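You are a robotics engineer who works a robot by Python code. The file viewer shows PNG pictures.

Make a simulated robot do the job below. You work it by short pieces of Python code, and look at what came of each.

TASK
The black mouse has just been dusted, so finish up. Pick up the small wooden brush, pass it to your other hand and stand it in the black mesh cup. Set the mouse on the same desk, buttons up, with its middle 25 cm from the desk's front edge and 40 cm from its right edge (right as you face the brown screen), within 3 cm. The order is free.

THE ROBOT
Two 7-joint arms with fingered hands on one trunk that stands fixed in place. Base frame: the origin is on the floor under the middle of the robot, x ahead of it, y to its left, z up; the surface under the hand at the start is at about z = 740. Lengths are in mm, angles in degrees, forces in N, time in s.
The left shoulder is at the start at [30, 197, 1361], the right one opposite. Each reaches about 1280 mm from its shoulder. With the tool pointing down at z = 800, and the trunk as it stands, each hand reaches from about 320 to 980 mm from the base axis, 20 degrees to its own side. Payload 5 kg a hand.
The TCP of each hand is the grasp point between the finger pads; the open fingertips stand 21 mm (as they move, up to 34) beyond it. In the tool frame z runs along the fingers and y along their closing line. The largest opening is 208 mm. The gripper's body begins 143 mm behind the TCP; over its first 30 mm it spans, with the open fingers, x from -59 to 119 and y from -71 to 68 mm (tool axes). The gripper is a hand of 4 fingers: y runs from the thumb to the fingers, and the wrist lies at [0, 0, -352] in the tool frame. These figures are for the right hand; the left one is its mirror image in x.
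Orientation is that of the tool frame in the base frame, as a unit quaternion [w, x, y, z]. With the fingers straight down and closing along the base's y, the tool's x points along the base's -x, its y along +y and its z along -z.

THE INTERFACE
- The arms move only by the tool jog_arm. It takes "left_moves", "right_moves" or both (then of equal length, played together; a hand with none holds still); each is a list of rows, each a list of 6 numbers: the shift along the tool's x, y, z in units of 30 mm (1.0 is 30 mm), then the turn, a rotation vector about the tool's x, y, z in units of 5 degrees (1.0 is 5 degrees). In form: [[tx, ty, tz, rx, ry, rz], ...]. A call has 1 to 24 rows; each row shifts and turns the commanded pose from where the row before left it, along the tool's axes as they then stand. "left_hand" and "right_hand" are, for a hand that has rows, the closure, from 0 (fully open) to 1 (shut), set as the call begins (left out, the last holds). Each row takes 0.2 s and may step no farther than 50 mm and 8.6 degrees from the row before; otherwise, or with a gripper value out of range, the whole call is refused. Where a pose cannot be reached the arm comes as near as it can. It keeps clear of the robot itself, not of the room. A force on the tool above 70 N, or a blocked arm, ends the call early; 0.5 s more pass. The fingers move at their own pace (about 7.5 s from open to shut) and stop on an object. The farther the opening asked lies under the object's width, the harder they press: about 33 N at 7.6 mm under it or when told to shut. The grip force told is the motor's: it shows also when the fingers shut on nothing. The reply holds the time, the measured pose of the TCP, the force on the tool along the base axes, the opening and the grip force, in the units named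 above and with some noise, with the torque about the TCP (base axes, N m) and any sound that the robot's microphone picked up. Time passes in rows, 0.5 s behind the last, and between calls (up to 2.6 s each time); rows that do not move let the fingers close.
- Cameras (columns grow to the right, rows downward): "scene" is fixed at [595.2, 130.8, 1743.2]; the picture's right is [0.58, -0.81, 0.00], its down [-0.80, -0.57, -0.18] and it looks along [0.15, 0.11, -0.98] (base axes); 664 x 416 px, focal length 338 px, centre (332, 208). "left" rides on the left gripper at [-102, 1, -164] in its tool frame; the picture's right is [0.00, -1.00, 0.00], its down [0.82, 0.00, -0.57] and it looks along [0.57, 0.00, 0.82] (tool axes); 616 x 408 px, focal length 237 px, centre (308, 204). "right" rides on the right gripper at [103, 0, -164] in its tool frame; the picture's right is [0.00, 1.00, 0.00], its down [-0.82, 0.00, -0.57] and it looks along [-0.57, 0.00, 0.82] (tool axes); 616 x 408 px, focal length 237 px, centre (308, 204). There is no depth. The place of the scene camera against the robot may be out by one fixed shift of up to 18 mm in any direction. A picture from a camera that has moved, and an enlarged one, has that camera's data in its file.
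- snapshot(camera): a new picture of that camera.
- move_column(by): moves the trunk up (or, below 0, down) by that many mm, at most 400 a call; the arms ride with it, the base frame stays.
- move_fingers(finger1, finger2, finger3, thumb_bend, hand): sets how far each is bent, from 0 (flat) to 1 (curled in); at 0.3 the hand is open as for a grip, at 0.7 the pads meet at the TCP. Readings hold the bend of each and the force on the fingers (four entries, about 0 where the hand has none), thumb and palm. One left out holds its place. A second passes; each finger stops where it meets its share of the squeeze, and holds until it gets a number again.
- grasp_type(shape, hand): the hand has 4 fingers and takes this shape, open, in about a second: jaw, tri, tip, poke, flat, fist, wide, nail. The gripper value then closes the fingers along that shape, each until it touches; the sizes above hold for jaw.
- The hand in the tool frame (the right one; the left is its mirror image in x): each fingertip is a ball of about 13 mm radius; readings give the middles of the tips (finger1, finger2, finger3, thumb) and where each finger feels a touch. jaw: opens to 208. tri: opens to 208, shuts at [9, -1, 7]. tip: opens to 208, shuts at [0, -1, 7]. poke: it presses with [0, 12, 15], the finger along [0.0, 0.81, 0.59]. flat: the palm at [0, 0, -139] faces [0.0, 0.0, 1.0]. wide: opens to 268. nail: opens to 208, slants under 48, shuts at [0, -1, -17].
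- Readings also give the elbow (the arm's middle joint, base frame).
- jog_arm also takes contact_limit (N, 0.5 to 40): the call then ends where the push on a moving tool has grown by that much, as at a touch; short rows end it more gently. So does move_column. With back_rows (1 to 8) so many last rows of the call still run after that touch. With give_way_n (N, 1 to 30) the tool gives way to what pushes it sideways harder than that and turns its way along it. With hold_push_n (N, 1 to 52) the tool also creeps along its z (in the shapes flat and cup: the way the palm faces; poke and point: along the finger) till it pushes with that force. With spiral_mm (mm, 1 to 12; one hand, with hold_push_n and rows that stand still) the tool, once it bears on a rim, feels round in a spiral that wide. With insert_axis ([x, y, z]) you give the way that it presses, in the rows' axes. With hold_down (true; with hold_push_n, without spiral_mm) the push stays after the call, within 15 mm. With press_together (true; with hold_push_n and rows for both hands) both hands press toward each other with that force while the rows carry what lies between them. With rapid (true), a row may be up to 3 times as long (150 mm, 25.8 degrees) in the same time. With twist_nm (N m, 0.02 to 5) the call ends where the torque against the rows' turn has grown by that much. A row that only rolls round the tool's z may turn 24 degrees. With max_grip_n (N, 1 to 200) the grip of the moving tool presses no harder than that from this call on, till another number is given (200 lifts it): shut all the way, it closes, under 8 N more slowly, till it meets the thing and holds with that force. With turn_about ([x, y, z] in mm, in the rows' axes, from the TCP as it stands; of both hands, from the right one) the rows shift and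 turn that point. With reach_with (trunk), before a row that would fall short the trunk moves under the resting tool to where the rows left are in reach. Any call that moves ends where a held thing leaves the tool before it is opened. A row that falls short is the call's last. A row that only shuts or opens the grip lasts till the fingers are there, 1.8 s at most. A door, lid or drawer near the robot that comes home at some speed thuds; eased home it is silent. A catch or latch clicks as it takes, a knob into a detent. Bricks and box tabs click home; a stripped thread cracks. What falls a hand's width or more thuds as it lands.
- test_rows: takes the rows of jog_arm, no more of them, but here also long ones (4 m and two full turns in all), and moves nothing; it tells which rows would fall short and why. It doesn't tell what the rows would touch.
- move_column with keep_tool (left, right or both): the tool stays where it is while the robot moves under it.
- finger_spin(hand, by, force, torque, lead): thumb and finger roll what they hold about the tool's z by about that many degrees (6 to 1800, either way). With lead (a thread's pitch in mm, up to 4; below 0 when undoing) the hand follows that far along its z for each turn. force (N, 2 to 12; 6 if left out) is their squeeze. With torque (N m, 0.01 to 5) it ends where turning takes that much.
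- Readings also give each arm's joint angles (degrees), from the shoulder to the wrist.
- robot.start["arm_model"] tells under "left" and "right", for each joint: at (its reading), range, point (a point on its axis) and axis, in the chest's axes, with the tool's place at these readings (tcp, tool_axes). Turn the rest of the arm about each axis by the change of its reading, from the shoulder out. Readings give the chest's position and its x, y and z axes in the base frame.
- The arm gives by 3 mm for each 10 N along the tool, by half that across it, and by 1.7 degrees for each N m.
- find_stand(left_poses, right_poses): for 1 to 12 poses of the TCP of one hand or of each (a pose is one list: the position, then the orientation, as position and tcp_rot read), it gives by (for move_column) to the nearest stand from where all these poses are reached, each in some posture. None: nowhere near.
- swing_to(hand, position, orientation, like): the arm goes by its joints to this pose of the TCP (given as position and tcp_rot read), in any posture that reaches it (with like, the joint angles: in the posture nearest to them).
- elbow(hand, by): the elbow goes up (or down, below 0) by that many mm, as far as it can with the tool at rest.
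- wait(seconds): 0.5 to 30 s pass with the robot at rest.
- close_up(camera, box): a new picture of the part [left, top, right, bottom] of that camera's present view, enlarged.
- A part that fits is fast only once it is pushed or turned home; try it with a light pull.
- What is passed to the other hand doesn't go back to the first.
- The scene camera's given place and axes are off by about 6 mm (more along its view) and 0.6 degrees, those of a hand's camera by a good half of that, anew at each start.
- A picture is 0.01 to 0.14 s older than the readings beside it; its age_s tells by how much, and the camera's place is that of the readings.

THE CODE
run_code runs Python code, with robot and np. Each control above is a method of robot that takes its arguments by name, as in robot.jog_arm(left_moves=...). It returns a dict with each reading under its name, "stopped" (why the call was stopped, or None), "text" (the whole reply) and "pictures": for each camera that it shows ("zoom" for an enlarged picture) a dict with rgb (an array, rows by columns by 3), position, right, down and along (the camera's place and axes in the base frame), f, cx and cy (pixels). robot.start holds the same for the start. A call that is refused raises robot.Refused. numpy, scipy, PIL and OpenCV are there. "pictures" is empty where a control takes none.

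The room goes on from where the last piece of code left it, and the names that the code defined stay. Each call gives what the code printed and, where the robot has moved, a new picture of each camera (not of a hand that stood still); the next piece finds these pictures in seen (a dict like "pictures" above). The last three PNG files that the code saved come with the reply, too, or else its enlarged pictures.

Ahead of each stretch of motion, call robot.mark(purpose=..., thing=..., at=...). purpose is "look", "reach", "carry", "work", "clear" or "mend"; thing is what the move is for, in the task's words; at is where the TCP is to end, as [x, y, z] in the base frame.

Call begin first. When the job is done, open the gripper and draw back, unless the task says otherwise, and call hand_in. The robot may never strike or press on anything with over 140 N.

Request:
begin()

```text
The code runs in /workdir/runs/start0.
time: 0.0
left_position: [775.9, 462.7, 1050.0]
left_tcp_rot: [-0.001, 0.0, 1.0, 0.0]
left_contact_force: [0.9, 1.3, -0.3]
left_torque: [-0.01, 0.03, -0.01]
left_grip_width: 207.8
left_gripper_force: 0.1
left_shape: jaw
left_bend: [0.3, 0.3, 0.3, 0.3]
left_finger forces: [0.2, 0.1, 0.0, 0.1, 0.0, 0.0]
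left_fingertips: [[-36.3, 117.3, 7.7], [0.0, 117.5, 7.1], [37.1, 116.9, 7.5], [-0.4, -120.4, 6.2]]
left_joint angles: [9.5, 45.4, -13.7, 73.9, -11.2, 55.3, 77.3]
left_elbow: [395.3, 368.8, 1622.1]
right_position: [724.7, -201.3, 1069.8]
right_tcp_rot: [-0.001, 0.0, 1.0, 0.0]
right_contact_force: [-0.3, 0.0, -0.1]
right_torque: [-0.05, 0.04, -0.02]
right_grip_width: 207.9
right_gripper_force: 0.1
right_shape: jaw
right_bend: [0.3, 0.3, 0.3, 0.3]
right_finger forces: [0.0, 0.0, 0.0, 0.0, 0.0, 0.0]
right_fingertips: [[37.9, 116.1, 8.6], [-0.5, 115.8, 9.0], [-37.3, 115.2, 8.3], [0.2, -118.7, 5.9]]
right_joint angles: [5.5, 40.4, 9.9, 93.9, -34.3, 52.1, -65.1]
right_elbow: [373.4, -337.1, 1667.9]
trunk travel left (down, up): [-213.0, 277.0]
chest position: [6.2, 0.8, 1360.3]
chest axes: [[1.0, 0.0, -0.0047], [0.0, 1.0, -0.0007], [0.0047, 0.0007, 1.0]]
at 0 s; pictures: scene, right, left
```

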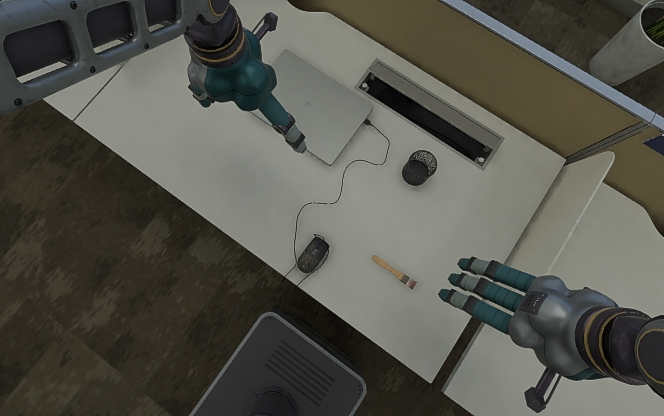

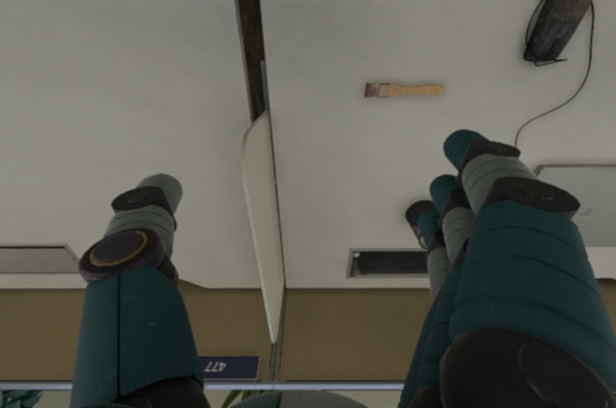

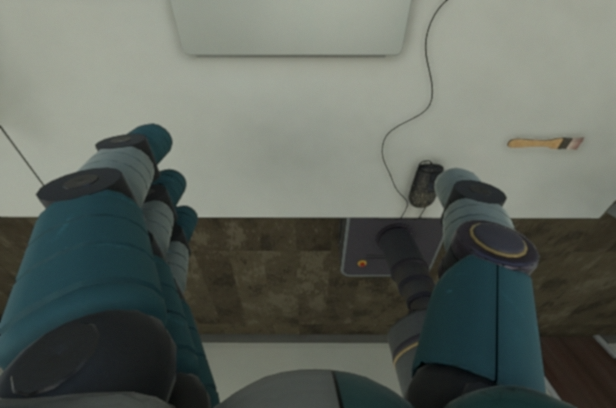

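```python
from PIL import Image
import json
print(robot.start.keys())
for k,v in robot.start['pictures'].items():
    print(k,{a:b for a,b in v.items() if a!='rgb'})
print(robot.start['arm_model'])
Z={}
def zoom(cam,box,name):
    r=robot.close_up(camera=cam,box=box)
    p=r['pictures']['zoom']; Z[name]=p
    Image.fromarray(np.array(p['rgb']).astype(np.uint8)).save(name+'.png')
    print(name,p['rgb'].shape,{a:b for a,b in p.items() if a!='rgb'})
    return p
zoom('scene',[260,210,370,300],'mouse0')
zoom('scene',[350,235,440,305],'brush0')
zoom('scene',[380,135,460,200],'cup0')
```

```text
dict_keys(['stopped', 'text', 'time', 'left_position', 'left_tcp_rot', 'left_contact_force', 'left_torque', 'left_grip_width', 'left_gripper_force', 'left_shape', 'left_bend', 'left_finger forces', 'left_fingertips', 'left_joint angles', 'left_elbow', 'right_position', 'right_tcp_rot', 'right_contact_force', 'right_torque', 'right_grip_width', 'right_gripper_force', 'right_shape', 'right_bend', 'right_finger forces', 'right_fingertips', 'right_joint angles', 'right_elbow', 'trunk travel left (down, up)', 'chest position', 'chest axes', 'pictures', 'arm_model'])
scene {'position': array([ 595.2,  130.8, 1743.2]), 'right': array([ 0.5847, -0.8113,  0.    ]), 'down': array([-0.7978, -0.575 , -0.1814]), 'along': array([ 0.1471,  0.106 , -0.9834]), 'f': 338.1, 'cx': 332.0, 'cy': 208.0, 'age_s': 0.024}
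right {'position': array([ 623.7, -199.2, 1231.8]), 'right': array([ 0.0038,  1.    , -0.0014]), 'down': array([ 0.8215, -0.0023,  0.5702]), 'along': array([ 0.5702, -0.0034, -0.8215]), 'f': 236.9, 'cx': 308.0, 'cy': 204.0, 'age_s': 0.022}
left {'position': array([ 878.2,  462.5, 1213.8]), 'right': array([ 0.0039, -1.    ,  0.0014]), 'down': array([-0.82  , -0.0024,  0.5725]), 'along': array([-0.5725, -0.0033, -0.82  ]), 'f': 236.9, 'cx': 308.0, 'cy': 204.0, 'age_s': 0.038}
{'left': {'at': [9.48, 45.42, -13.69, 73.9, -11.2, 55.26, 77.25], 'range': [[-129.0, 129.0], [-84.0, 118.0], [-147.0, 147.0], [2.0, 147.0], [-164.0, 164.0], [-115.0, 115.0], [-172.0, 172.0]], 'point': [[24.4, 135.0, -165.3], [23.6, 195.9, 2.0], [124.0, 246.2, 91.3], [385.8, 367.3, 266.9], [521.1, 406.5, 222.3], [763.2, 461.1, 53.2], [763.8, 461.1, -16.8]], 'axis': [[-0.0044, 0.3422, 0.9396], [-0.1632, 0.9268, -0.3383], [-0.6996, -0.3505, -0.6227], [-0.3232, 0.9324, -0.1617], [-0.8063, -0.1818, 0.5629], [-0.2208, 0.9753, -0.0012], [-0.0085, -0.0007, 1.0]], 'slides': [False, False, False, False, False, False, False], 'tcp': [766.2, 461.3, -298.9], 'tool_axes': [[-1.0, -0.0001, -0.0085], [-0.0001, 1.0, 0.0007], [0.0085, 0.0007, -1.0]]}, 'right': {'at': [5.55, 40.43, 9.91, 93.87, -34.34, 52.08, -65.09], 'range': [[-129.0, 129.0], [-84.0, 118.0], [-147.0, 147.0], [2.0, 147.0], [-164.0, 164.0], [-115.0, 115.0], [-172.0, 172.0]], 'point': [[24.4, -136.7, -165.5], [23.6, -197.9, 1.7], [115.8, -243.9, 101.6], [363.8, -337.7, 310.6], [495.5, -303.5, 253.0], [711.9, -203.4, 70.4], [712.5, -203.3, 0.4]], 'axis': [[0.0044, 0.3436, -0.9391], [0.095, 0.9347, 0.3424], [0.6422, -0.3204, 0.6964], [-0.0373, 0.8943, 0.4459], [0.7205, 0.3332, -0.6081], [-0.4214, 0.9069, -0.0024], [0.0084, 0.0013, -1.0]], 'slides': [False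, False, False, False, False, False, False], 'tcp': [714.8, -203.0, -281.8], 'tool_axes': [[-1.0, -0.0002, -0.0084], [-0.0003, 1.0, 0.0013], [0.0084, 0.0013, -1.0]]}}
mouse0 (416, 664, 3) {'position': array([ 595.2,  130.8, 1743.2]), 'right': array([ 0.5847, -0.8113,  0.    ]), 'down': array([-0.7978, -0.575 , -0.1814]), 'along': array([ 0.1471,  0.106 , -0.9834]), 'f': 1563.0, 'cx': 410.6, 'cy': -9.2, 'age_s': 0.024}
brush0 (416, 664, 3) {'position': array([ 595.2,  130.8, 1743.2]), 'right': array([ 0.5847, -0.8113,  0.    ]), 'down': array([-0.7978, -0.575 , -0.1814]), 'along': array([ 0.1471,  0.106 , -0.9834]), 'f': 2009.5, 'cx': -42.4, 'cy': -160.5, 'age_s': 0.024}
cup0 (416, 664, 3) {'position': array([ 595.2,  130.8, 1743.2]), 'right': array([ 0.5847, -0.8113,  0.    ]), 'down': array([-0.7978, -0.575 , -0.1814]), 'along': array([ 0.1471,  0.106 , -0.9834]), 'f': 2164.1, 'cx': -231.2, 'cy': 467.2, 'age_s': 0.024}
at 0 s; pictures: mouse0.png, brush0.png, cup0.png
```

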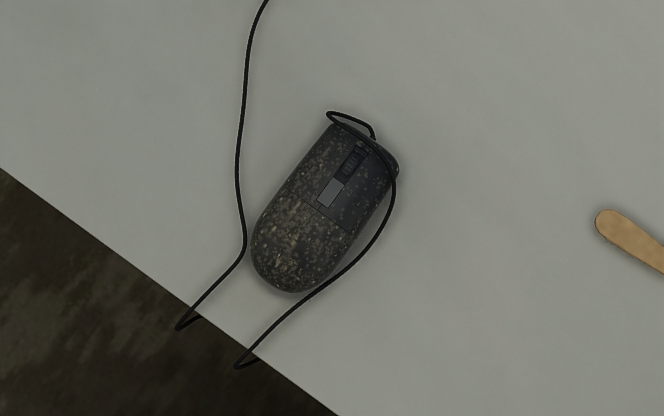

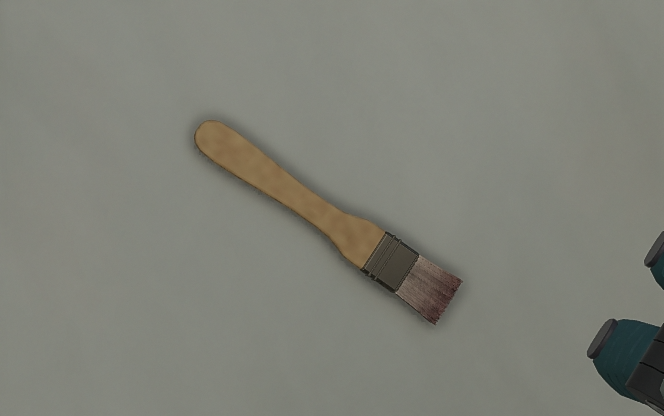

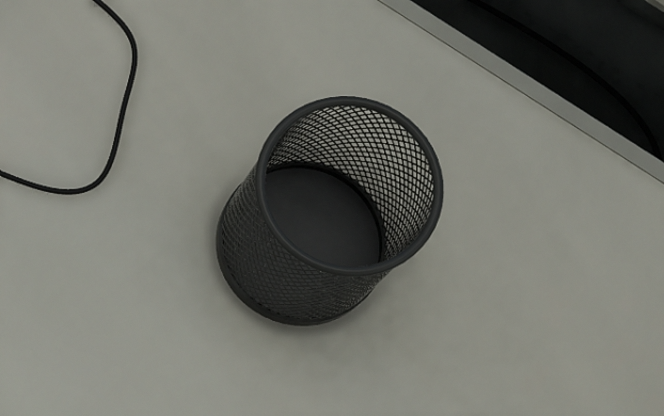

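```python
S=robot.start['pictures']
def ray(p,u,v):
    d=np.array(p['along'])+np.array(p['right'])*(u-p['cx'])/p['f']+np.array(p['down'])*(v-p['cy'])/p['f']
    return np.array(p['position'],float),d/np.linalg.norm(d)
def onz(p,u,v,z=740):
    o,d=ray(p,u,v); return o+d*(z-o[2])/d[2]
def proj(p,P):
    q=np.array(P,float)-p['position']
    return np.array([p['cx']+p['f']*(q@p['right'])/(q@p['along']),p['cy']+p['f']*(q@p['down'])/(q@p['along'])])
def tri(*obs):
    A=np.zeros((3,3));b=np.zeros(3)
    for p,u,v in obs:
        o,d=ray(p,u,v);M=np.eye(3)-np.outer(d,d);A+=M;b+=M@o
    X=np.linalg.solve(A,b)
    return X.round(1),[round(float(np.linalg.norm(np.cross(X-ray(*o)[0],ray(*o)[1]))),1) for o in obs]
np.set_printoptions(precision=2,suppress=True)
zoom('right',[350,55,460,125],'brushR')
zoom('right',[490,0,616,84],'mouseR')
zoom('left',[370,145,480,225],'mouseL')
```

```text
brushR (408, 616, 3) {'position': array([ 623.7, -199.2, 1231.8]), 'right': array([ 0.,  1., -0.]), 'down': array([ 0.82, -0.  ,  0.57]), 'along': array([ 0.57, -0.  , -0.82]), 'f': 1326.7, 'cx': -235.2, 'cy': 842.4, 'age_s': 0.022}
mouseR (408, 616, 3) {'position': array([ 623.7, -199.2, 1231.8]), 'right': array([ 0.,  1., -0.]), 'down': array([ 0.82, -0.  ,  0.57]), 'along': array([ 0.57, -0.  , -0.82]), 'f': 1150.7, 'cx': -880.0, 'cy': 990.9, 'age_s': 0.022}
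mouseL (408, 616, 3) {'position': array([ 878.2,  462.5, 1213.8]), 'right': array([ 0., -1.,  0.]), 'down': array([-0.82, -0.  ,  0.57]), 'along': array([-0.57, -0.  , -0.82]), 'f': 1208.3, 'cx': -288.7, 'cy': 300.9, 'age_s': 0.038}
at 0 s; pictures: brushR.png, mouseR.png, mouseL.png
```

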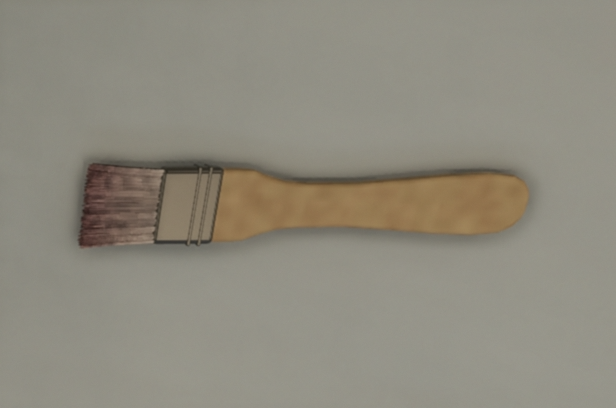

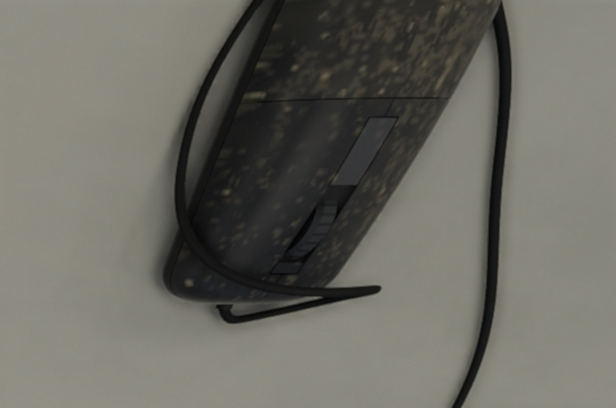

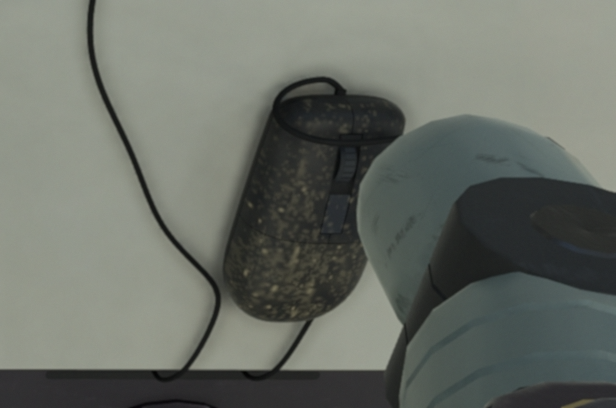

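```python
zoom('left',[495,115,595,181],'brushL')
zoom('scene',[395,330,495,400],'corner0')
zoom('right',[200,0,330,170],'edgeR')
print('brush tip',tri((Z['brush0'],199,127),(Z['brushR'],529,201)))
print('bristle a',tri((Z['brush0'],462,281),(Z['brushR'],79,247)))
print('bristle b',tri((Z['brush0'],436,324),(Z['brushR'],88,165)))
print('ferrule a',tri((Z['brush0'],386,232),(Z['brushR'],212,242)))
print('ferrule b',tri((Z['brush0'],362,268),(Z['brushR'],223,171)))
print('mouse button',tri((Z['mouse0'],330,193),(Z['mouseR'],366,150),(Z['mouseL'],335,214)))
print('mouse cord exit',tri((Z['mouse0'],374,137),(Z['mouseR'],224,306),(Z['mouseL'],340,93)))
for n,(u,v) in dict(fr=(432,383),fl=(75,121),br=(565,160),f2=(200,213),f3=(300,287)).items():
    print(n,onz(S['scene'],u,v))
for u,v in [(0,168),(338,416)]: print('front',onz(Z['mouse0'],u,v))
for u,v in [(0,370),(385,370)]: print('frontL',onz(Z['mouseL'],u,v))
for u,v in [(0,217),(250,218),(600,219)]: print('frontL',onz(S['left'],u,v))
for u,v in [(261,0),(265,60),(285,288)]: print('rightR',onz(S['right'],u,v))
```

```text
brushL (408, 616, 3) {'position': array([ 878.2,  462.5, 1213.8]), 'right': array([ 0., -1.,  0.]), 'down': array([-0.82, -0.  ,  0.57]), 'along': array([-0.57, -0.  , -0.82]), 'f': 1459.4, 'cx': -1151.9, 'cy': 549.0, 'age_s': 0.038}
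corner0 (416, 664, 3) {'position': array([ 595.2,  130.8, 1743.2]), 'right': array([ 0.58, -0.81,  0.  ]), 'down': array([-0.8 , -0.57, -0.18]), 'along': array([ 0.15,  0.11, -0.98]), 'f': 2009.5, 'cx': -339.5, 'cy': -725.0, 'age_s': 0.024}
edgeR (408, 616, 3) {'position': array([ 623.7, -199.2, 1231.8]), 'right': array([ 0.,  1., -0.]), 'down': array([ 0.82, -0.  ,  0.57]), 'along': array([ 0.57, -0.  , -0.82]), 'f': 568.6, 'cx': 411.2, 'cy': 489.6, 'age_s': 0.022}
brush tip (array([699.8,  57.4, 741. ]), [2.2, 2.2])
bristle a (array([714.7, -90.6, 734. ]), [2.5, 2.5])
bristle b (array([689.5, -91.2, 734.5]), [2.0, 2.0])
ferrule a (array([712.1, -46.3, 739.3]), [2.7, 2.7])
ferrule b (array([690.6, -46.4, 737.8]), [2.3, 2.3])
mouse button (array([613. , 199.3, 773.9]), [5.0, 1.3, 4.3])
mouse cord exit (array([657.7, 199.3, 748.1]), [4.6, 1.3, 3.5])
fr [ 508.69 -271.1   740.  ]
fl [ 496.61 1063.24  740.  ]
br [1290.06 -258.34  740.  ]
f2 [500.61 552.23 740.  ]
f3 [502.63 178.17 740.  ]
front [498.33 384.55 740.  ]
front [500.88 118.43 740.  ]
frontL [505.83 316.57 740.  ]
frontL [506.37 124.54 740.  ]
frontL [ 505.01 1239.79  740.  ]
frontL [503.55 607.91 740.  ]
frontL [ 502.8  -286.37  740.  ]
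rightR [ 571.99 -274.09  740.  ]
rightR [ 653.25 -276.48  740.  ]
rightR [1307.66 -279.66  740.  ]
at 0 s; pictures: brushL.png, corner0.png, edgeR.png
```

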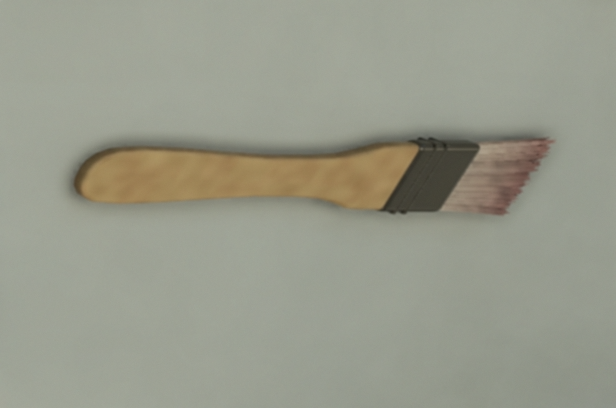

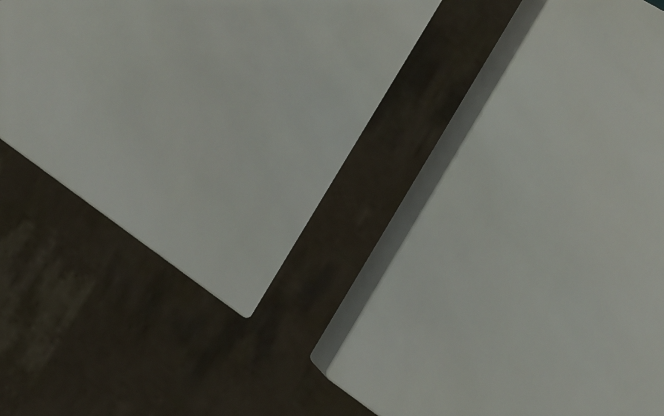

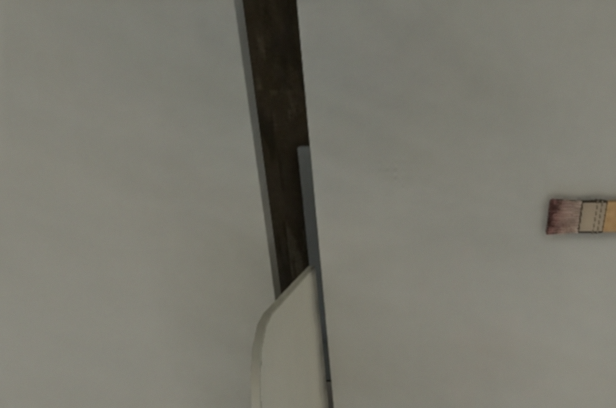

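```python
print('corner',onz(Z['corner0'],249,319),onz(Z['corner0'],441,0),onz(Z['corner0'],0,139))
for u,v in [(297,0),(309,146),(328,380)]: print('edgeR',onz(Z['edgeR'],u,v))
print('ferrule a',tri((Z['brush0'],386,232),(Z['brushR'],212,242),(Z['brushL'],419,146)), tri((Z['brushR'],212,242),(Z['brushL'],419,146)))
print('ferrule b',tri((Z['brush0'],362,268),(Z['brushR'],223,171),(Z['brushL'],381,210)), tri((Z['brushR'],223,171),(Z['brushL'],381,210)))
print('bristle a',tri((Z['brushR'],79,247),(Z['brushL'],554,140)))
print('bristle b',tri((Z['brushR'],88,165),(Z['brushL'],505,214)))
for z in (738,742,746):
  print(z)
  for n,pts in dict(brushR=[(529,201),(490,174),(490,234),(320,184),(320,226),(240,170),(240,239),(84,205),(160,205)],brush0=[(199,127),(449,302)],brushL=[(78,182),(530,177)]).items():
    print(' ',n,[onz(Z[n],u,v,z)[:2].round(1).tolist() for u,v in pts])
# cup
for z in (740,820,830,840,850):
    print(z,[onz(Z['cup0'],u,v,z)[:2].round(1).tolist() for u,v in [(350,186),(256,186),(444,186),(350,96),(350,276)]])
print('base',[onz(Z['cup0'],u,v,742)[:2].round(1).tolist() for u,v in [(301,243),(216,243),(301,326)]])
zoom('right',[385,180,465,260],'cupR')
zoom('scene',[280,110,450,300],'mid0')
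zoom('left',[330,190,460,290],'cordL')
```

```text
corner [ 505.69 -269.8   740.  ] [ 677.81 -267.64  740.  ] [ 503.39 -132.23  740.  ]
edgeR [ 572.01 -275.01  740.  ]
edgeR [ 654.53 -275.87  740.  ]
edgeR [ 840.92 -278.04  740.  ]
ferrule a (array([712.5, -48. , 748.4]), [5.4, 1.5, 4.2]) (array([714.3, -50.1, 749.3]), [1.4, 1.4])
ferrule b (array([691. , -48.3, 748.7]), [5.4, 1.7, 4.1]) (array([692.6, -50.7, 749.6]), [1.3, 1.3])
bristle a (array([716. , -94.4, 747.9]), [1.5, 1.5])
bristle b (array([690.8, -94.8, 748.3]), [1.3, 1.3])
738
  brushR [[702.5, 58.8], [694.2, 43.1], [712.8, 48.8], [697.0, -13.2], [710.1, -10.2], [692.7, -41.0], [714.1, -36.7], [703.2, -91.8], [703.3, -66.0]]
  brush0 [[698.0, 57.4], [699.6, -89.6]]
  brushL [[698.8, 44.7], [701.1, -107.5]]
742
  brushR [[701.9, 56.7], [693.6, 41.1], [712.1, 46.8], [696.4, -14.7], [709.4, -11.7], [692.1, -42.3], [713.4, -38.0], [702.6, -92.7], [702.7, -67.1]]
  brush0 [[697.6, 57.7], [699.2, -88.7]]
  brushL [[700.3, 48.2], [702.6, -102.7]]
746
  brushR [[701.2, 54.6], [693.1, 39.2], [711.4, 44.8], [695.8, -16.2], [708.7, -13.2], [691.6, -43.6], [712.6, -39.3], [701.9, -93.6], [702.0, -68.2]]
  brush0 [[697.2, 58.0], [698.8, -87.8]]
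  brushL [[701.8, 51.7], [704.1, -97.9]]
740 [[1021.4, 91.9], [994.9, 128.8], [1048.0, 55.1], [1059.8, 116.8], [983.7, 67.5]]
820 [[987.4, 95.0], [963.0, 128.9], [1011.9, 61.2], [1022.7, 117.9], [952.7, 72.5]]
830 [[983.2, 95.4], [959.0, 129.0], [1007.3, 61.9], [1018.1, 118.1], [948.8, 73.1]]
840 [[978.9, 95.8], [955.0, 129.0], [1002.8, 62.7], [1013.4, 118.2], [945.0, 73.8]]
850 [[974.7, 96.2], [951.1, 129.0], [998.3, 63.4], [1008.8, 118.4], [941.1, 74.4]]
base [[982.9, 95.6], [959.1, 128.6], [948.6, 73.1]]
cupR (408, 616, 3) {'position': array([ 623.7, -199.2, 1231.8]), 'right': array([ 0.,  1., -0.]), 'down': array([ 0.82, -0.  ,  0.57]), 'along': array([ 0.57, -0.  , -0.82]), 'f': 1208.3, 'cx': -288.7, 'cy': 122.4, 'age_s': 0.022}
mid0 (416, 664, 3) {'position': array([ 595.2,  130.8, 1743.2]), 'right': array([ 0.58, -0.81,  0.  ]), 'down': array([-0.8 , -0.57, -0.18]), 'along': array([ 0.15,  0.11, -0.98]), 'f': 740.3, 'cx': 259.7, 'cy': 214.6, 'age_s': 0.024}
cordL (408, 616, 3) {'position': array([ 878.2,  462.5, 1213.8]), 'right': array([ 0., -1.,  0.]), 'down': array([-0.82, -0.  ,  0.57]), 'along': array([-0.57, -0.  , -0.82]), 'f': 966.6, 'cx': -47.0, 'cy': 57.1, 'age_s': 0.038}
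at 0 s; pictures: cupR.png, mid0.png, cordL.png
```

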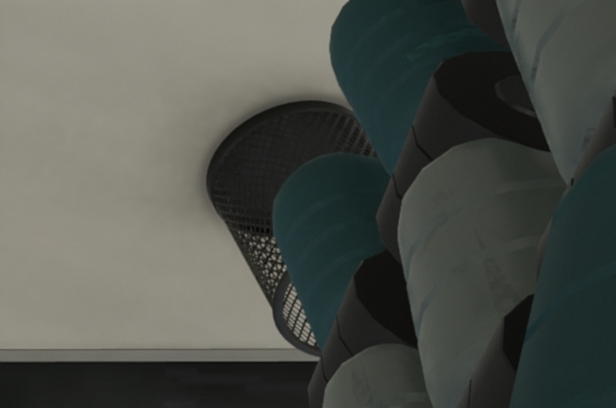

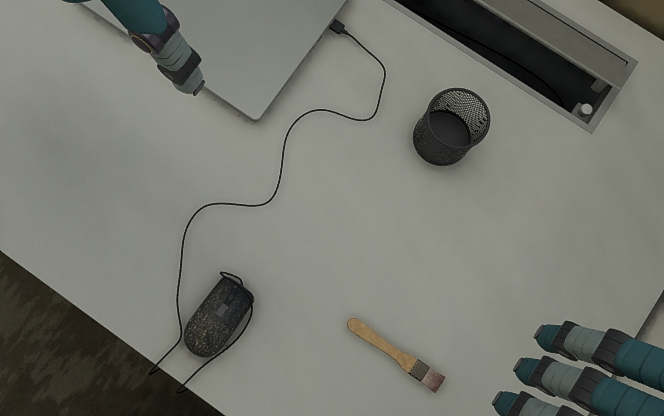

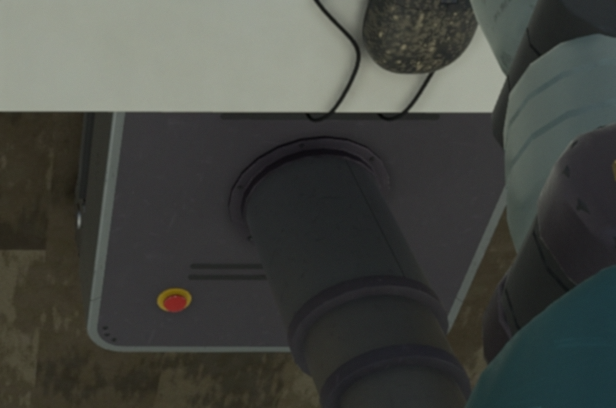

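```python
from scipy.spatial.transform import Rotation as Rot, Slerp
from scipy.interpolate import CubicSpline, PchipInterpolator
out=[(334,122),(310,150),(285,183),(262,214),(252,238),(253,265),(268,284),(290,293),(312,289),(335,268),(360,232),(385,195),(399,170),(393,155),(370,137),(348,123)]
for z in (750,758):
    P=np.array([onz(Z['mouse0'],u,v,z) for u,v in out]); print(z,P[:,:2].round(0).tolist())
outL=[(272,110),(250,175),(230,240),(223,275),(240,310),(280,321),(320,315),(355,283),(405,125),(395,103),(340,94),(295,97)]
for z in (750,758):
    P=np.array([onz(Z['mouseL'],u,v,z) for u,v in outL]); print('L',z,P[:,:2].round(0).tolist())
# cord on right side: match by closest rays
cs=np.array([(329,115),(350,130),(375,147),(390,167),(394,190),(388,215),(372,242),(350,266),(320,288),(290,310),(260,340)],float)
cr=np.array([(379,290),(320,292),(260,285),(215,265),(187,228),(180,180),(190,125),(215,65),(257,0)],float)
def dens(c,n=200):
    t=np.linspace(0,len(c)-1,n); return CubicSpline(np.arange(len(c)),c)(t)
for q in cr:
    best=min(((tri((Z['mouse0'],*s),(Z['mouseR'],*q))) for s in dens(cs)),key=lambda a:a[1][0]+ (0 if 735<a[0][2]<800 else 99))
    print(q,best)
print('left strand',[onz(Z['mouse0'],u,v,742)[:2].round(0).tolist() for u,v in [(265,0),(247,60),(238,170),(245,240),(235,265),(190,312)]])
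print('strand',[onz(Z['mid0'],u,v,742)[:2].round(0).tolist() for u,v in [(205,206),(265,203),(285,145),(320,110),(370,118),(385,70),(340,28)]])

def q2R(q): return Rot.from_quat([q[1],q[2],q[3],q[0]])
def R2q(R):
    q=R.as_quat(); return [float(q[3]),float(q[0]),float(q[1]),float(q[2])]
def frame(y,z):
    z=np.array(z,float);z/=np.linalg.norm(z);y=np.array(y,float);y-=z*(y@z);y/=np.linalg.norm(y)
    return Rot.from_matrix(np.c_[np.cross(y,z),y,z])
cmd={h:(np.array(robot.start[h+'_position'],float),q2R(robot.start[h+'_tcp_rot'])) for h in('left','right')}
last=robot.start
def ease(n):
    t=np.arange(1,n+1)/n; return 0.35*t+0.65*(3*t**2-2*t**3)
def bez(ctrl,s):
    c=[np.array(p,float) for p in ctrl]
    while len(c)>1: c=[a*(1-s)+b*s for a,b in zip(c[:-1],c[1:])]
    return c[0]
def path(h,P,R=None,n=8,via=(),rot_span=(0,1),lin=False,start=None):
    p0,R0=start or cmd[h]; R=R0 if R is None else R
    ctrl=[p0,*via,P]
    ts=np.linspace(0,1,201);pts=np.array([bez(ctrl,t) for t in ts]);L=np.r_[0,np.cumsum(np.linalg.norm(np.diff(pts,axis=0),axis=1))]
    sl=Slerp([0,1],Rot.concatenate([R0,R]))
    ss=np.arange(1,n+1)/n if lin else ease(n)
    return [(bez(ctrl,np.interp(s*L[-1],L,ts)) if L[-1]>1e-6 else p0,sl(float(np.clip((s-rot_span[0])/(rot_span[1]-rot_span[0]),0,1)))) for s in ss]
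def rows(h,poses,start=None):
    p,R=start or cmd[h];o=[]
    for p1,R1 in poses:
        o.append([*map(float,R.inv().apply(p1-p)/30),*map(float,np.degrees((R.inv()*R1).as_rotvec())/5)]);p,R=p1,R1
    return o
def stepmax(r):
    r=np.array(r);return round(np.linalg.norm(r[:,:3],axis=1).max()*30,1),round(np.linalg.norm(r[:,3:],axis=1).max()*5,1)
def show(r,hs=('left','right')):
    print('t',r['time'],'stopped',r['stopped'])
    for h in hs:
        for k in('position','tcp_rot','contact_force','torque','grip_width','gripper_force','finger forces','fingertips','joint angles'):
            print(' ',h,k,r.get(h+'_'+k))
def go(left=None,right=None,**kw):
    global last
    a={}
    if left: a['left_moves']=rows('left',left)
    if right: a['right_moves']=rows('right',right)
    r=robot.jog_arm(**a,**kw);last=r
    for h,ps in(('left',left),('right',right)):
        if ps:
            if r['stopped'] or 'hold_push_n' in kw: cmd[h]=(np.array(r[h+'_position'],float),ps[-1][1] if (q2R(r[h+'_tcp_rot']).inv()*ps[-1][1]).magnitude()<0.02 else q2R(r[h+'_tcp_rot']))
            else: cmd[h]=ps[-1]
    print(r['text'])
    return r
def still(h,n): return [cmd[h]]*n
```

```text
750 [[646.0, 228.0], [623.0, 230.0], [597.0, 230.0], [573.0, 230.0], [558.0, 226.0], [545.0, 216.0], [541.0, 201.0], [544.0, 187.0], [554.0, 177.0], [573.0, 173.0], [600.0, 174.0], [628.0, 174.0], [646.0, 176.0], [651.0, 185.0], [652.0, 204.0], [651.0, 220.0]]
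758 [[646.0, 227.0], [623.0, 229.0], [597.0, 229.0], [573.0, 229.0], [558.0, 226.0], [545.0, 215.0], [541.0, 201.0], [545.0, 186.0], [555.0, 177.0], [573.0, 173.0], [600.0, 173.0], [628.0, 174.0], [646.0, 176.0], [651.0, 185.0], [652.0, 203.0], [651.0, 219.0]]
L 750 [[653.0, 224.0], [622.0, 226.0], [589.0, 226.0], [570.0, 225.0], [550.0, 212.0], [544.0, 191.0], [547.0, 173.0], [565.0, 162.0], [646.0, 166.0], [657.0, 174.0], [661.0, 198.0], [659.0, 216.0]]
L 758 [[657.0, 229.0], [627.0, 230.0], [594.0, 230.0], [575.0, 229.0], [556.0, 216.0], [549.0, 196.0], [553.0, 178.0], [571.0, 167.0], [650.0, 171.0], [661.0, 179.0], [665.0, 203.0], [663.0, 221.0]]
[379. 290.] (array([648.6, 204.7, 798.9]), [2.4, 2.4])
[320. 292.] (array([650.1, 204.4, 778.3]), [2.7, 2.7])
[260. 285.] (array([650.5, 204.3, 753.1]), [1.7, 1.7])
[215. 265.] (array([646.3, 186.6, 751.4]), [0.0, 0.0])
[187. 228.] (array([635.5, 172.7, 749.1]), [0.1, 0.1])
[180. 180.] (array([621.5, 166.2, 745.1]), [0.2, 0.2])
[190. 125.] (array([606.2, 164.2, 741.7]), [0.1, 0.1])
[215.  65.] (array([590.1, 164.7, 740.9]), [0.2, 0.2])
[257.   0.] (array([574.2, 167.9, 743. ]), [0.1, 0.1])
left strand [[685.0, 312.0], [646.0, 298.0], [586.0, 260.0], [554.0, 230.0], [537.0, 226.0], [498.0, 231.0]]
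strand [[711.0, 307.0], [762.0, 242.0], [846.0, 268.0], [917.0, 257.0], [948.0, 194.0], [1020.0, 216.0], [1035.0, 305.0]]
at 0 s; pictures: none, as the robot has not moved
```

```python
Rdown=frame([0,1,0],[0,0,-1])
p=path('left',[601,200,835],Rdown,n=16,via=[[615,220,960]])
print(stepmax(rows('left',p)),robot.test_rows(left_moves=rows('left',p))['text'])
robot.mark(purpose='reach',thing='black mouse',at=[601,200,776])
r=go(left=p,left_hand=0.56)
zoom('left',[218,110,398,230],'m1')
```

```text
(np.float64(32.8), np.float64(0.0)) every row is in reach
left fingertips at the last pose, as now bent (base frame): [[637.0, 316.0, 830.0], [600.0, 316.0, 830.0], [563.0, 316.0, 829.0], [600.0, 79.0, 832.0]]
time: 4.4
left_position: [603.0, 199.0, 838.5]
left_tcp_rot: [-0.001, 0.0, 1.0, 0.0]
left_contact_force: [-0.2, -0.8, -0.1]
left_torque: [-0.02, 0.0, 0.0]
left_grip_width: 91.0
left_gripper_force: 0.1
left_shape: jaw
left_bend: [0.53, 0.53, 0.53, 0.52]
left_finger forces: [0.0, 0.0, 0.0, 0.0, 0.0, 0.0]
left_fingertips: [[-36.7, 57.6, 7.2], [-0.8, 58.3, 8.4], [37.1, 58.7, 8.4], [0.2, -61.5, 6.1]]
left_joint angles: [-10.6, 55.0, -20.4, 111.2, -13.1, 15.3, 101.3]
left_elbow: [438.7, 219.7, 1606.6]
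right_position: [725.2, -203.3, 1068.7]
right_tcp_rot: [-0.001, 0.0, 1.0, 0.0]
right_contact_force: [0.6, -0.2, 1.2]
right_torque: [0.02, 0.0, -0.01]
right_grip_width: 207.9
right_gripper_force: 0.1
right_shape: jaw
right_bend: [0.3, 0.3, 0.3, 0.3]
right_finger forces: [0.0, 0.0, 0.1, 0.1, 0.0, 0.0]
right_fingertips: [[37.9, 116.1, 8.6], [-0.5, 115.8, 9.0], [-37.3, 115.2, 8.3], [0.2, -118.7, 5.9]]
right_joint angles: [5.5, 40.6, 9.9, 93.7, -34.3, 52.2, -65.1]
right_elbow: [372.7, -336.2, 1667.7]
left joints allow a turn about the tool's z of: [320.0, -140.0]
trunk travel left (down, up): [-213.0, 277.0]
chest position: [5.5, -0.6, 1359.2]
chest axes: [[1.0, 0.0, -0.0044], [0.0, 1.0, 0.0002], [0.0044, -0.0002, 1.0]]
m1 (408, 616, 3) {'position': array([ 705.3,  200.7, 1001.6]), 'right': array([ 0., -1.,  0.]), 'down': array([-0.82, -0.  ,  0.57]), 'along': array([-0.57, -0.  , -0.82]), 'f': 805.5, 'cx': 308.0, 'cy': 319.6, 'age_s': 0.056}
at 4 s; pictures: scene, left, m1.png
```

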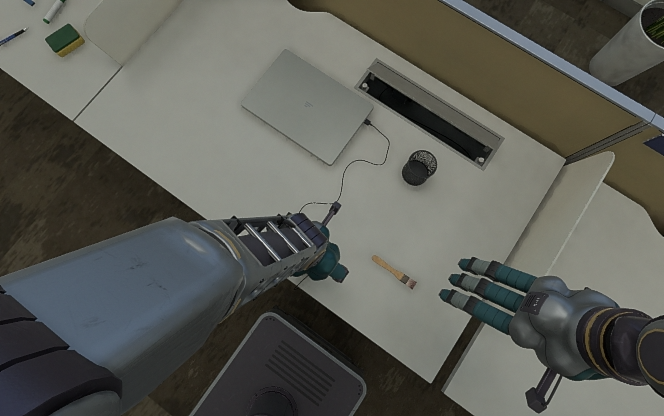

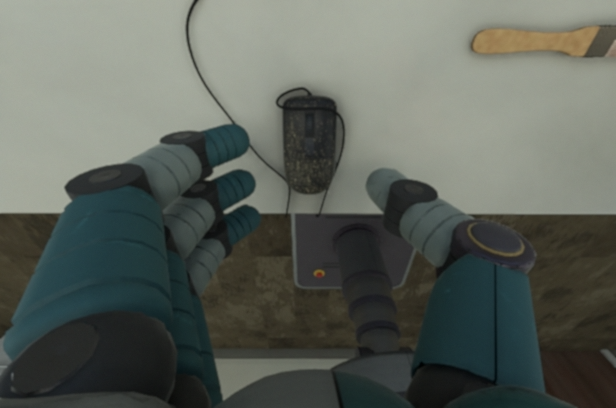

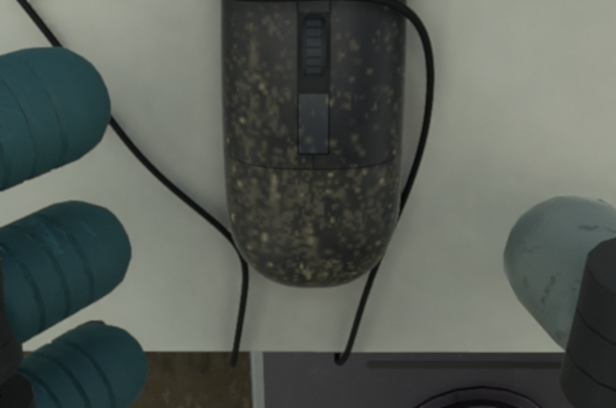

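```python
L1=seen['left']
print({a:b for a,b in L1.items() if a!='rgb'})
print('button',tri((Z['m1'],313,124),(Z['mouseR'],366,150),(Z['mouseL'],335,214)))
print('front edge',[onz(L1,u,v) for u,v in [(0,213),(308,213.5),(615,214)]])
zoom('left',[220,80,400,200],'m2')
zoom('left',[460,0,616,104],'b2')
```

```text
{'position': array([ 705.3,  200.7, 1001.6]), 'right': array([ 0., -1.,  0.]), 'down': array([-0.82, -0.  ,  0.57]), 'along': array([-0.57, -0.  , -0.82]), 'f': 236.9, 'cx': 308.0, 'cy': 204.0, 'age_s': 0.056}
button (array([615.9, 198.2, 774.9]), [0.7, 2.0, 1.5])
front edge [array([505.11, 625.17, 740.  ]), array([505.9 , 199.38, 740.  ]), array([ 506.7 , -228.14,  740.  ])]
m2 (408, 616, 3) {'position': array([ 705.3,  200.7, 1001.6]), 'right': array([ 0., -1.,  0.]), 'down': array([-0.82, -0.  ,  0.57]), 'along': array([-0.57, -0.  , -0.82]), 'f': 805.5, 'cx': 301.2, 'cy': 421.6, 'age_s': 0.056}
b2 (408, 616, 3) {'position': array([ 705.3,  200.7, 1001.6]), 'right': array([ 0., -1.,  0.]), 'down': array([-0.82, -0.  ,  0.57]), 'along': array([-0.57, -0.  , -0.82]), 'f': 929.5, 'cx': -592.3, 'cy': 800.3, 'age_s': 0.056}
at 4 s; pictures: m2.png, b2.png
```

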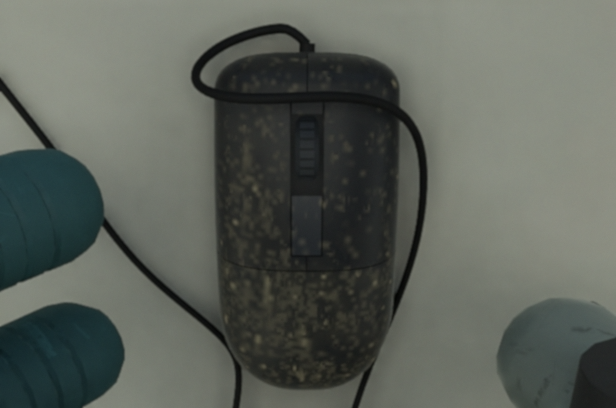

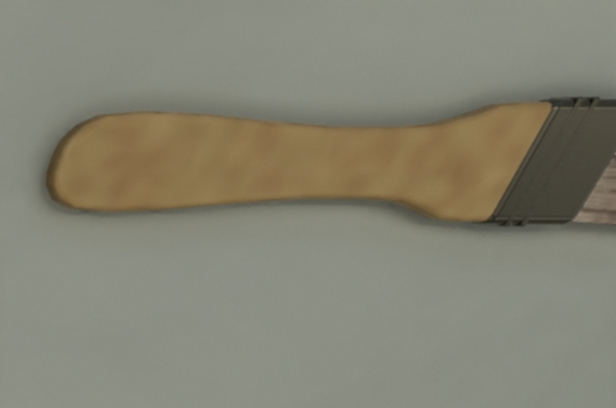

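```python
for z in (748,756,764):
    print(z,[onz(Z['m2'],u,v,z)[:2].round(1).tolist() for u,v in [(308,52),(215,110),(399,100),(217,250),(398,250),(222,325),(392,325),(305,388)]])
c2=np.array([(307,45),(285,28),(240,36),(205,58),(196,78),(215,94),(270,97),(330,96),(385,105),(412,128),(424,170),(420,220),(408,275),(394,320),(370,368),(356,405)],float)
for q in cs:
    best=min(((tri((Z['mouse0'],*q),(Z['m2'],*s))) for s in dens(c2)),key=lambda a:a[1][0]+ (0 if 735<a[0][2]<800 else 99))
    print('S',q,best)
for q in cr:
    best=min(((tri((Z['mouseR'],*q),(Z['m2'],*s))) for s in dens(c2)),key=lambda a:a[1][0]+ (0 if 735<a[0][2]<800 else 99))
    print('R',q,best)
print('ferrule a',tri((Z['b2'],553,106),(Z['brushR'],212,242),(Z['brushL'],419,146)))
print('ferrule b',tri((Z['b2'],490,221),(Z['brushR'],223,171),(Z['brushL'],381,210)))
print([onz(Z['b2'],u,v,746)[:2].round(1).tolist() for u,v in [(50,180),(130,113),(90,210),(370,128),(345,197)]])
print('cord exit',tri((Z['m2'],307,48),(Z['mouseR'],224,308),(Z['mouseL'],340,92)))
```

```text
748 [[658.9, 198.2], [642.6, 226.1], [645.7, 170.7], [597.6, 228.0], [597.8, 167.4], [569.3, 227.8], [569.6, 167.5], [542.9, 198.1]]
756 [[660.4, 198.2], [644.5, 225.3], [647.6, 171.6], [601.0, 227.1], [601.2, 168.5], [573.6, 226.9], [573.9, 168.5], [548.1, 198.2]]
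764 [[661.8, 198.3], [646.5, 224.5], [649.5, 172.6], [604.4, 226.3], [604.6, 169.5], [577.9, 226.1], [578.1, 169.6], [553.2, 198.3]]
S [329. 115.] (array([648.8, 233.5, 736.3]), [0.9, 0.9])
S [350. 130.] (array([648. , 216.4, 754.9]), [0.3, 0.3])
S [375. 147.] (array([648.5, 196.8, 755.5]), [0.0, 0.0])
S [390. 167.] (array([644.5, 182.6, 741.4]), [0.1, 0.1])
S [394. 190.] (array([632.1, 169.2, 799.8]), [0.4, 0.4])
S [388. 215.] (array([618.5, 164.7, 771.7]), [0.1, 0.1])
S [372. 242.] (array([599.6, 163.5, 755.5]), [0.1, 0.1])
S [350. 266.] (array([579.6, 166.1, 752.4]), [0.1, 0.1])
S [320. 288.] (array([557.7, 173.2, 751.2]), [0.2, 0.2])
S [290. 310.] (array([536. , 179.8, 749.4]), [0.9, 0.9])
S [260. 340.] (array([  332.5,   297.6, -1332.2]), [0.5, 0.5])
R [379. 290.] (array([653.3, 224.9, 776.7]), [0.9, 0.9])
R [320. 292.] (array([654.7, 230.4, 749.2]), [0.0, 0.0])
R [260. 285.] (array([651.4, 192. , 767.8]), [0.0, 0.0])
R [215. 265.] (array([646.5, 189.9, 747.3]), [0.0, 0.0])
R [187. 228.] (array([635.1, 164.9, 759.4]), [0.0, 0.0])
R [180. 180.] (array([621.8, 161.3, 751.4]), [0.2, 0.2])
R [190. 125.] (array([606.3, 160.8, 746.3]), [0.2, 0.2])
R [215.  65.] (array([590.4, 162.3, 744.2]), [0.1, 0.1])
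R [257.   0.] (array([574.2, 165.6, 746.2]), [0.2, 0.2])
ferrule a (array([714.3, -50. , 748.9]), [0.4, 1.4, 1.6])
ferrule b (array([692.7, -50.5, 749.2]), [0.5, 1.4, 1.4])
[[700.2, 53.3], [712.6, 40.5], [694.5, 41.6], [710.2, -14.3], [697.3, -16.3]]
cord exit (array([660.3, 198.2, 749.3]), [0.3, 0.8, 1.1])
at 4 s; pictures: none, as the robot has not moved
```

```python
robot.mark(purpose='reach',thing='black mouse',at=[602,199,766])
r=go(left=path('left',[602,199,766],Rdown,n=7))
```

```text
time: 6.3
left_position: [602.5, 198.3, 769.3]
left_tcp_rot: [-0.001, 0.0, 1.0, 0.0]
left_contact_force: [-0.4, 0.5, -0.4]
left_torque: [0.01, -0.03, -0.01]
left_grip_width: 91.0
left_gripper_force: 0.1
left_shape: jaw
left_bend: [0.53, 0.53, 0.53, 0.52]
left_finger forces: [0.0, 0.0, 0.0, 0.1, 0.0, 0.0]
left_fingertips: [[-36.7, 57.6, 7.2], [-0.8, 58.3, 8.4], [37.1, 58.7, 8.4], [0.2, -61.5, 6.1]]
left_joint angles: [-8.2, 62.6, -20.0, 107.5, -12.0, 11.1, 100.5]
left_elbow: [471.3, 214.4, 1550.0]
right_position: [725.3, -203.4, 1068.7]
right_tcp_rot: [-0.001, 0.0, 1.0, 0.0]
right_contact_force: [0.0, -0.6, -0.9]
right_torque: [-0.03, -0.03, -0.01]
right_grip_width: 207.9
right_gripper_force: 0.1
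right_shape: jaw
right_bend: [0.3, 0.3, 0.3, 0.3]
right_finger forces: [0.0, 0.0, 0.0, 0.1, 0.0, 0.0]
right_fingertips: [[37.9, 116.1, 8.6], [-0.5, 115.8, 9.0], [-37.3, 115.2, 8.3], [0.2, -118.7, 5.9]]
right_joint angles: [5.5, 40.5, 9.9, 93.8, -34.3, 52.2, -65.1]
right_elbow: [372.7, -336.2, 1667.7]
left joints allow a turn about the tool's z of: [320.0, -140.0]
trunk travel left (down, up): [-213.0, 277.0]
chest position: [5.7, -0.7, 1359.2]
chest axes: [[1.0, 0.0, -0.0045], [0.0, 1.0, 0.0003], [0.0045, -0.0003, 1.0]]
at 6 s; pictures: scene, left
```

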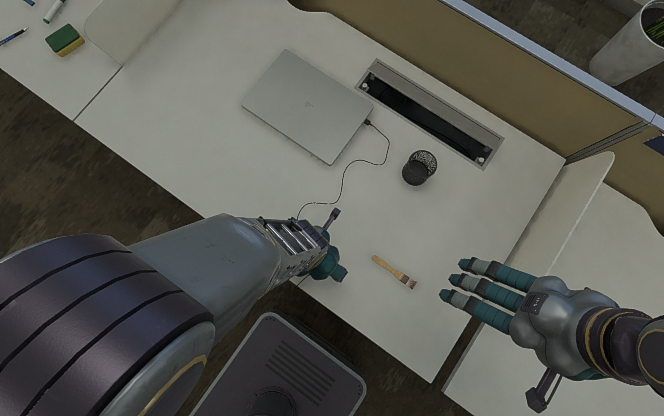

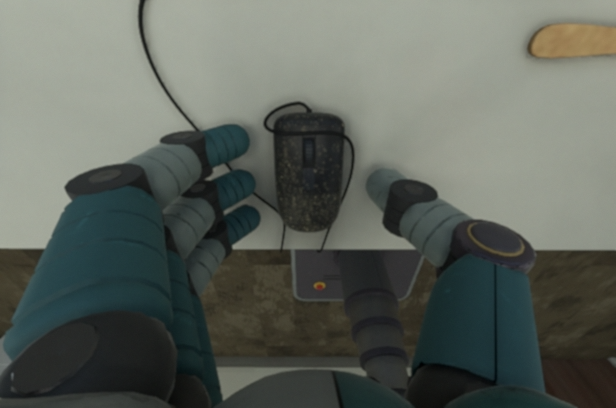

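```python
cmd['left']=(np.array(last['left_position'],float),Rdown)
p=path('left',[602.5,199,765.5],Rdown,n=2,lin=True)
p+= [p[-1]]*7
r=go(left=p,left_hand=0.85,max_grip_n=10)
zoom('left',[200,90,425,240],'m3')
```

```text
time: 8.1
left_position: [600.5, 199.4, 765.5]
left_tcp_rot: [-0.001, 0.0, 1.0, 0.0]
left_contact_force: [0.3, 0.1, 1.1]
left_mean force: [0.2, 0.03, 1.29]
left_torque: [0.02, 0.05, 0.04]
left_grip_width: 45.5
left_gripper_force: 9.7
left_shape: jaw
left_bend: [0.61, 0.6, 0.61, 0.61]
left_finger forces: [4.4, 5.3, 4.4, 0.1, 13.9, 0.0]
left_fingertips: [[-37.8, 35.1, 8.5], [-0.5, 37.1, 8.9], [37.9, 35.7, 8.5], [-0.3, -41.7, 6.9]]
left_touch: [[-35.7, 24.6, 8.8], [2.2, 27.0, 10.8], [34.1, 25.3, 9.6], [2.5, -29.0, 9.4]]
left_joint angles: [-8.1, 63.1, -20.1, 107.3, -11.9, 10.8, 100.5]
left_elbow: [472.1, 215.4, 1549.9]
right_position: [725.3, -203.4, 1068.6]
right_tcp_rot: [-0.001, 0.0, 1.0, 0.0]
right_contact_force: [0.1, 0.6, -0.1]
right_mean force: [-0.11, 0.02, 0.07]
right_torque: [-0.02, 0.01, 0.03]
right_grip_width: 207.9
right_gripper_force: 0.1
right_shape: jaw
right_bend: [0.3, 0.3, 0.3, 0.3]
right_finger forces: [0.0, 0.0, 0.0, 0.1, 0.1, 0.0]
right_fingertips: [[37.9, 116.1, 8.6], [-0.5, 115.8, 9.0], [-37.3, 115.2, 8.3], [0.2, -118.7, 5.9]]
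right_joint angles: [5.5, 40.5, 9.9, 93.7, -34.3, 52.2, -65.1]
right_elbow: [372.7, -336.2, 1667.7]
left joints allow a turn about the tool's z of: [320.0, -140.0]
trunk travel left (down, up): [-213.0, 277.0]
chest position: [5.6, -0.7, 1359.2]
chest axes: [[1.0, 0.0, -0.0045], [0.0, 1.0, 0.0003], [0.0045, -0.0003, 1.0]]
m3 (408, 616, 3) {'position': array([704. , 198.9, 928.5]), 'right': array([ 0., -1.,  0.]), 'down': array([-0.82, -0.  ,  0.57]), 'along': array([-0.57, -0.  , -0.82]), 'f': 644.4, 'cx': 295.8, 'cy': 310.1, 'age_s': 0.052}
at 8 s; pictures: scene, left, m3.png
```

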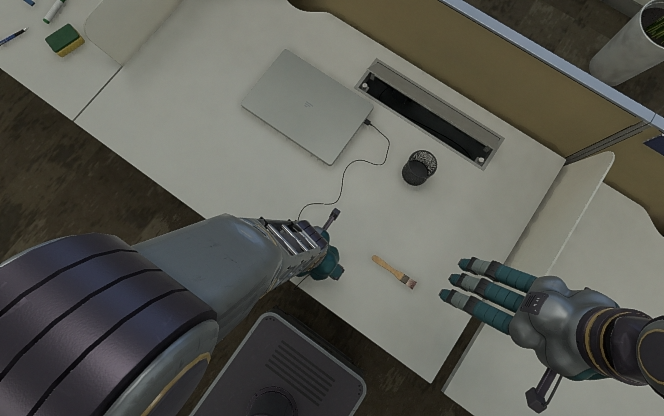

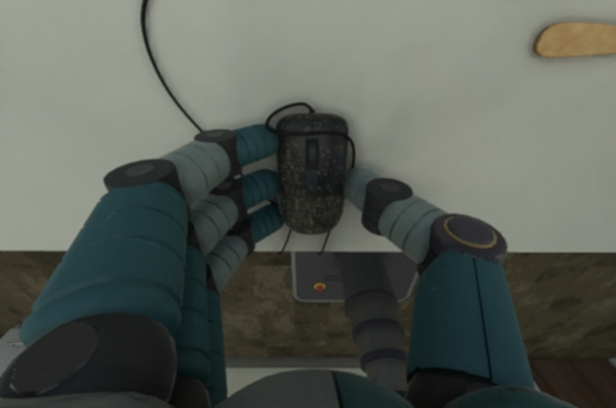

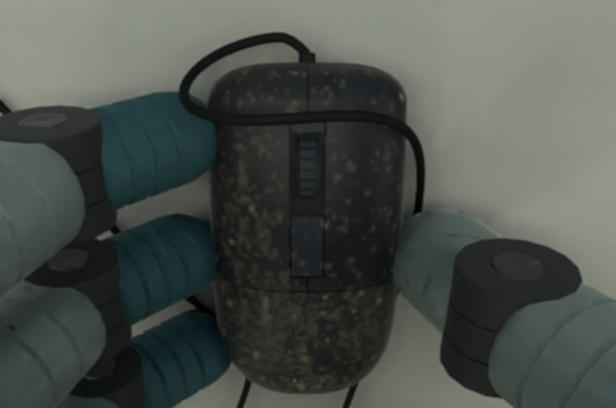

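```python
cmd['left']=(np.array([601.5,199,765.5]),Rdown)
robot.mark(purpose='carry',thing='black mouse',at=[752.5,128.5,765.5])
p=path('left',[752.5,128.5,783],Rdown,n=16,via=[[601.5,199,825],[745,131,825]])
print(stepmax(rows('left',p)))
r=go(left=p)
zoom('left',[200,90,425,240],'m4')
```

```text
(np.float64(16.4), np.float64(0.0))
time: 11.8
left_position: [751.6, 128.7, 782.7]
left_tcp_rot: [0.003, 0.0, 1.0, -0.001]
left_contact_force: [0.6, 0.2, -1.2]
left_torque: [-0.01, -0.01, 0.01]
left_grip_width: 45.3
left_gripper_force: 10.8
left_shape: jaw
left_bend: [0.61, 0.6, 0.61, 0.61]
left_finger forces: [4.3, 5.0, 4.3, 0.1, 13.5, 0.0]
left_fingertips: [[-37.8, 35.1, 8.5], [-0.5, 37.1, 8.9], [37.9, 35.7, 8.5], [-0.3, -41.7, 6.9]]
left_touch: [[-36.0, 24.9, 8.8], [1.5, 27.2, 11.4], [34.8, 25.2, 10.4], [1.8, -28.8, 8.2]]
left_joint angles: [-9.3, 70.0, -15.6, 82.1, -10.8, 29.8, 103.2]
left_elbow: [491.1, 177.0, 1500.2]
right_position: [725.3, -203.7, 1068.6]
right_tcp_rot: [-0.001, 0.0, 1.0, 0.0]
right_contact_force: [-0.1, -0.1, -0.1]
right_torque: [-0.03, -0.03, -0.02]
right_grip_width: 207.9
right_gripper_force: 0.0
right_shape: jaw
right_bend: [0.3, 0.3, 0.3, 0.3]
right_finger forces: [0.0, 0.1, 0.1, 0.0, 0.0, 0.0]
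right_fingertips: [[37.9, 116.1, 8.6], [-0.5, 115.8, 9.0], [-37.3, 115.2, 8.3], [0.2, -118.7, 5.9]]
right_joint angles: [5.5, 40.4, 9.9, 93.8, -34.3, 52.2, -65.1]
right_elbow: [370.0, -335.4, 1667.3]
left joints allow a turn about the tool's z of: [310.0, -110.0]
trunk travel left (down, up): [-213.0, 277.0]
chest position: [6.6, -0.0, 1358.7]
chest axes: [[1.0, 0.0, -0.0049], [0.0, 1.0, 0.0005], [0.0049, -0.0005, 1.0]]
m4 (408, 616, 3) {'position': array([853.7, 127.8, 946.2]), 'right': array([ 0.01, -1.  , -0.  ]), 'down': array([-0.82, -0.01,  0.57]), 'along': array([-0.57, -0.  , -0.82]), 'f': 644.4, 'cx': 295.8, 'cy': 310.1, 'age_s': 0.043}
at 12 s; pictures: scene, left, m4.png
```

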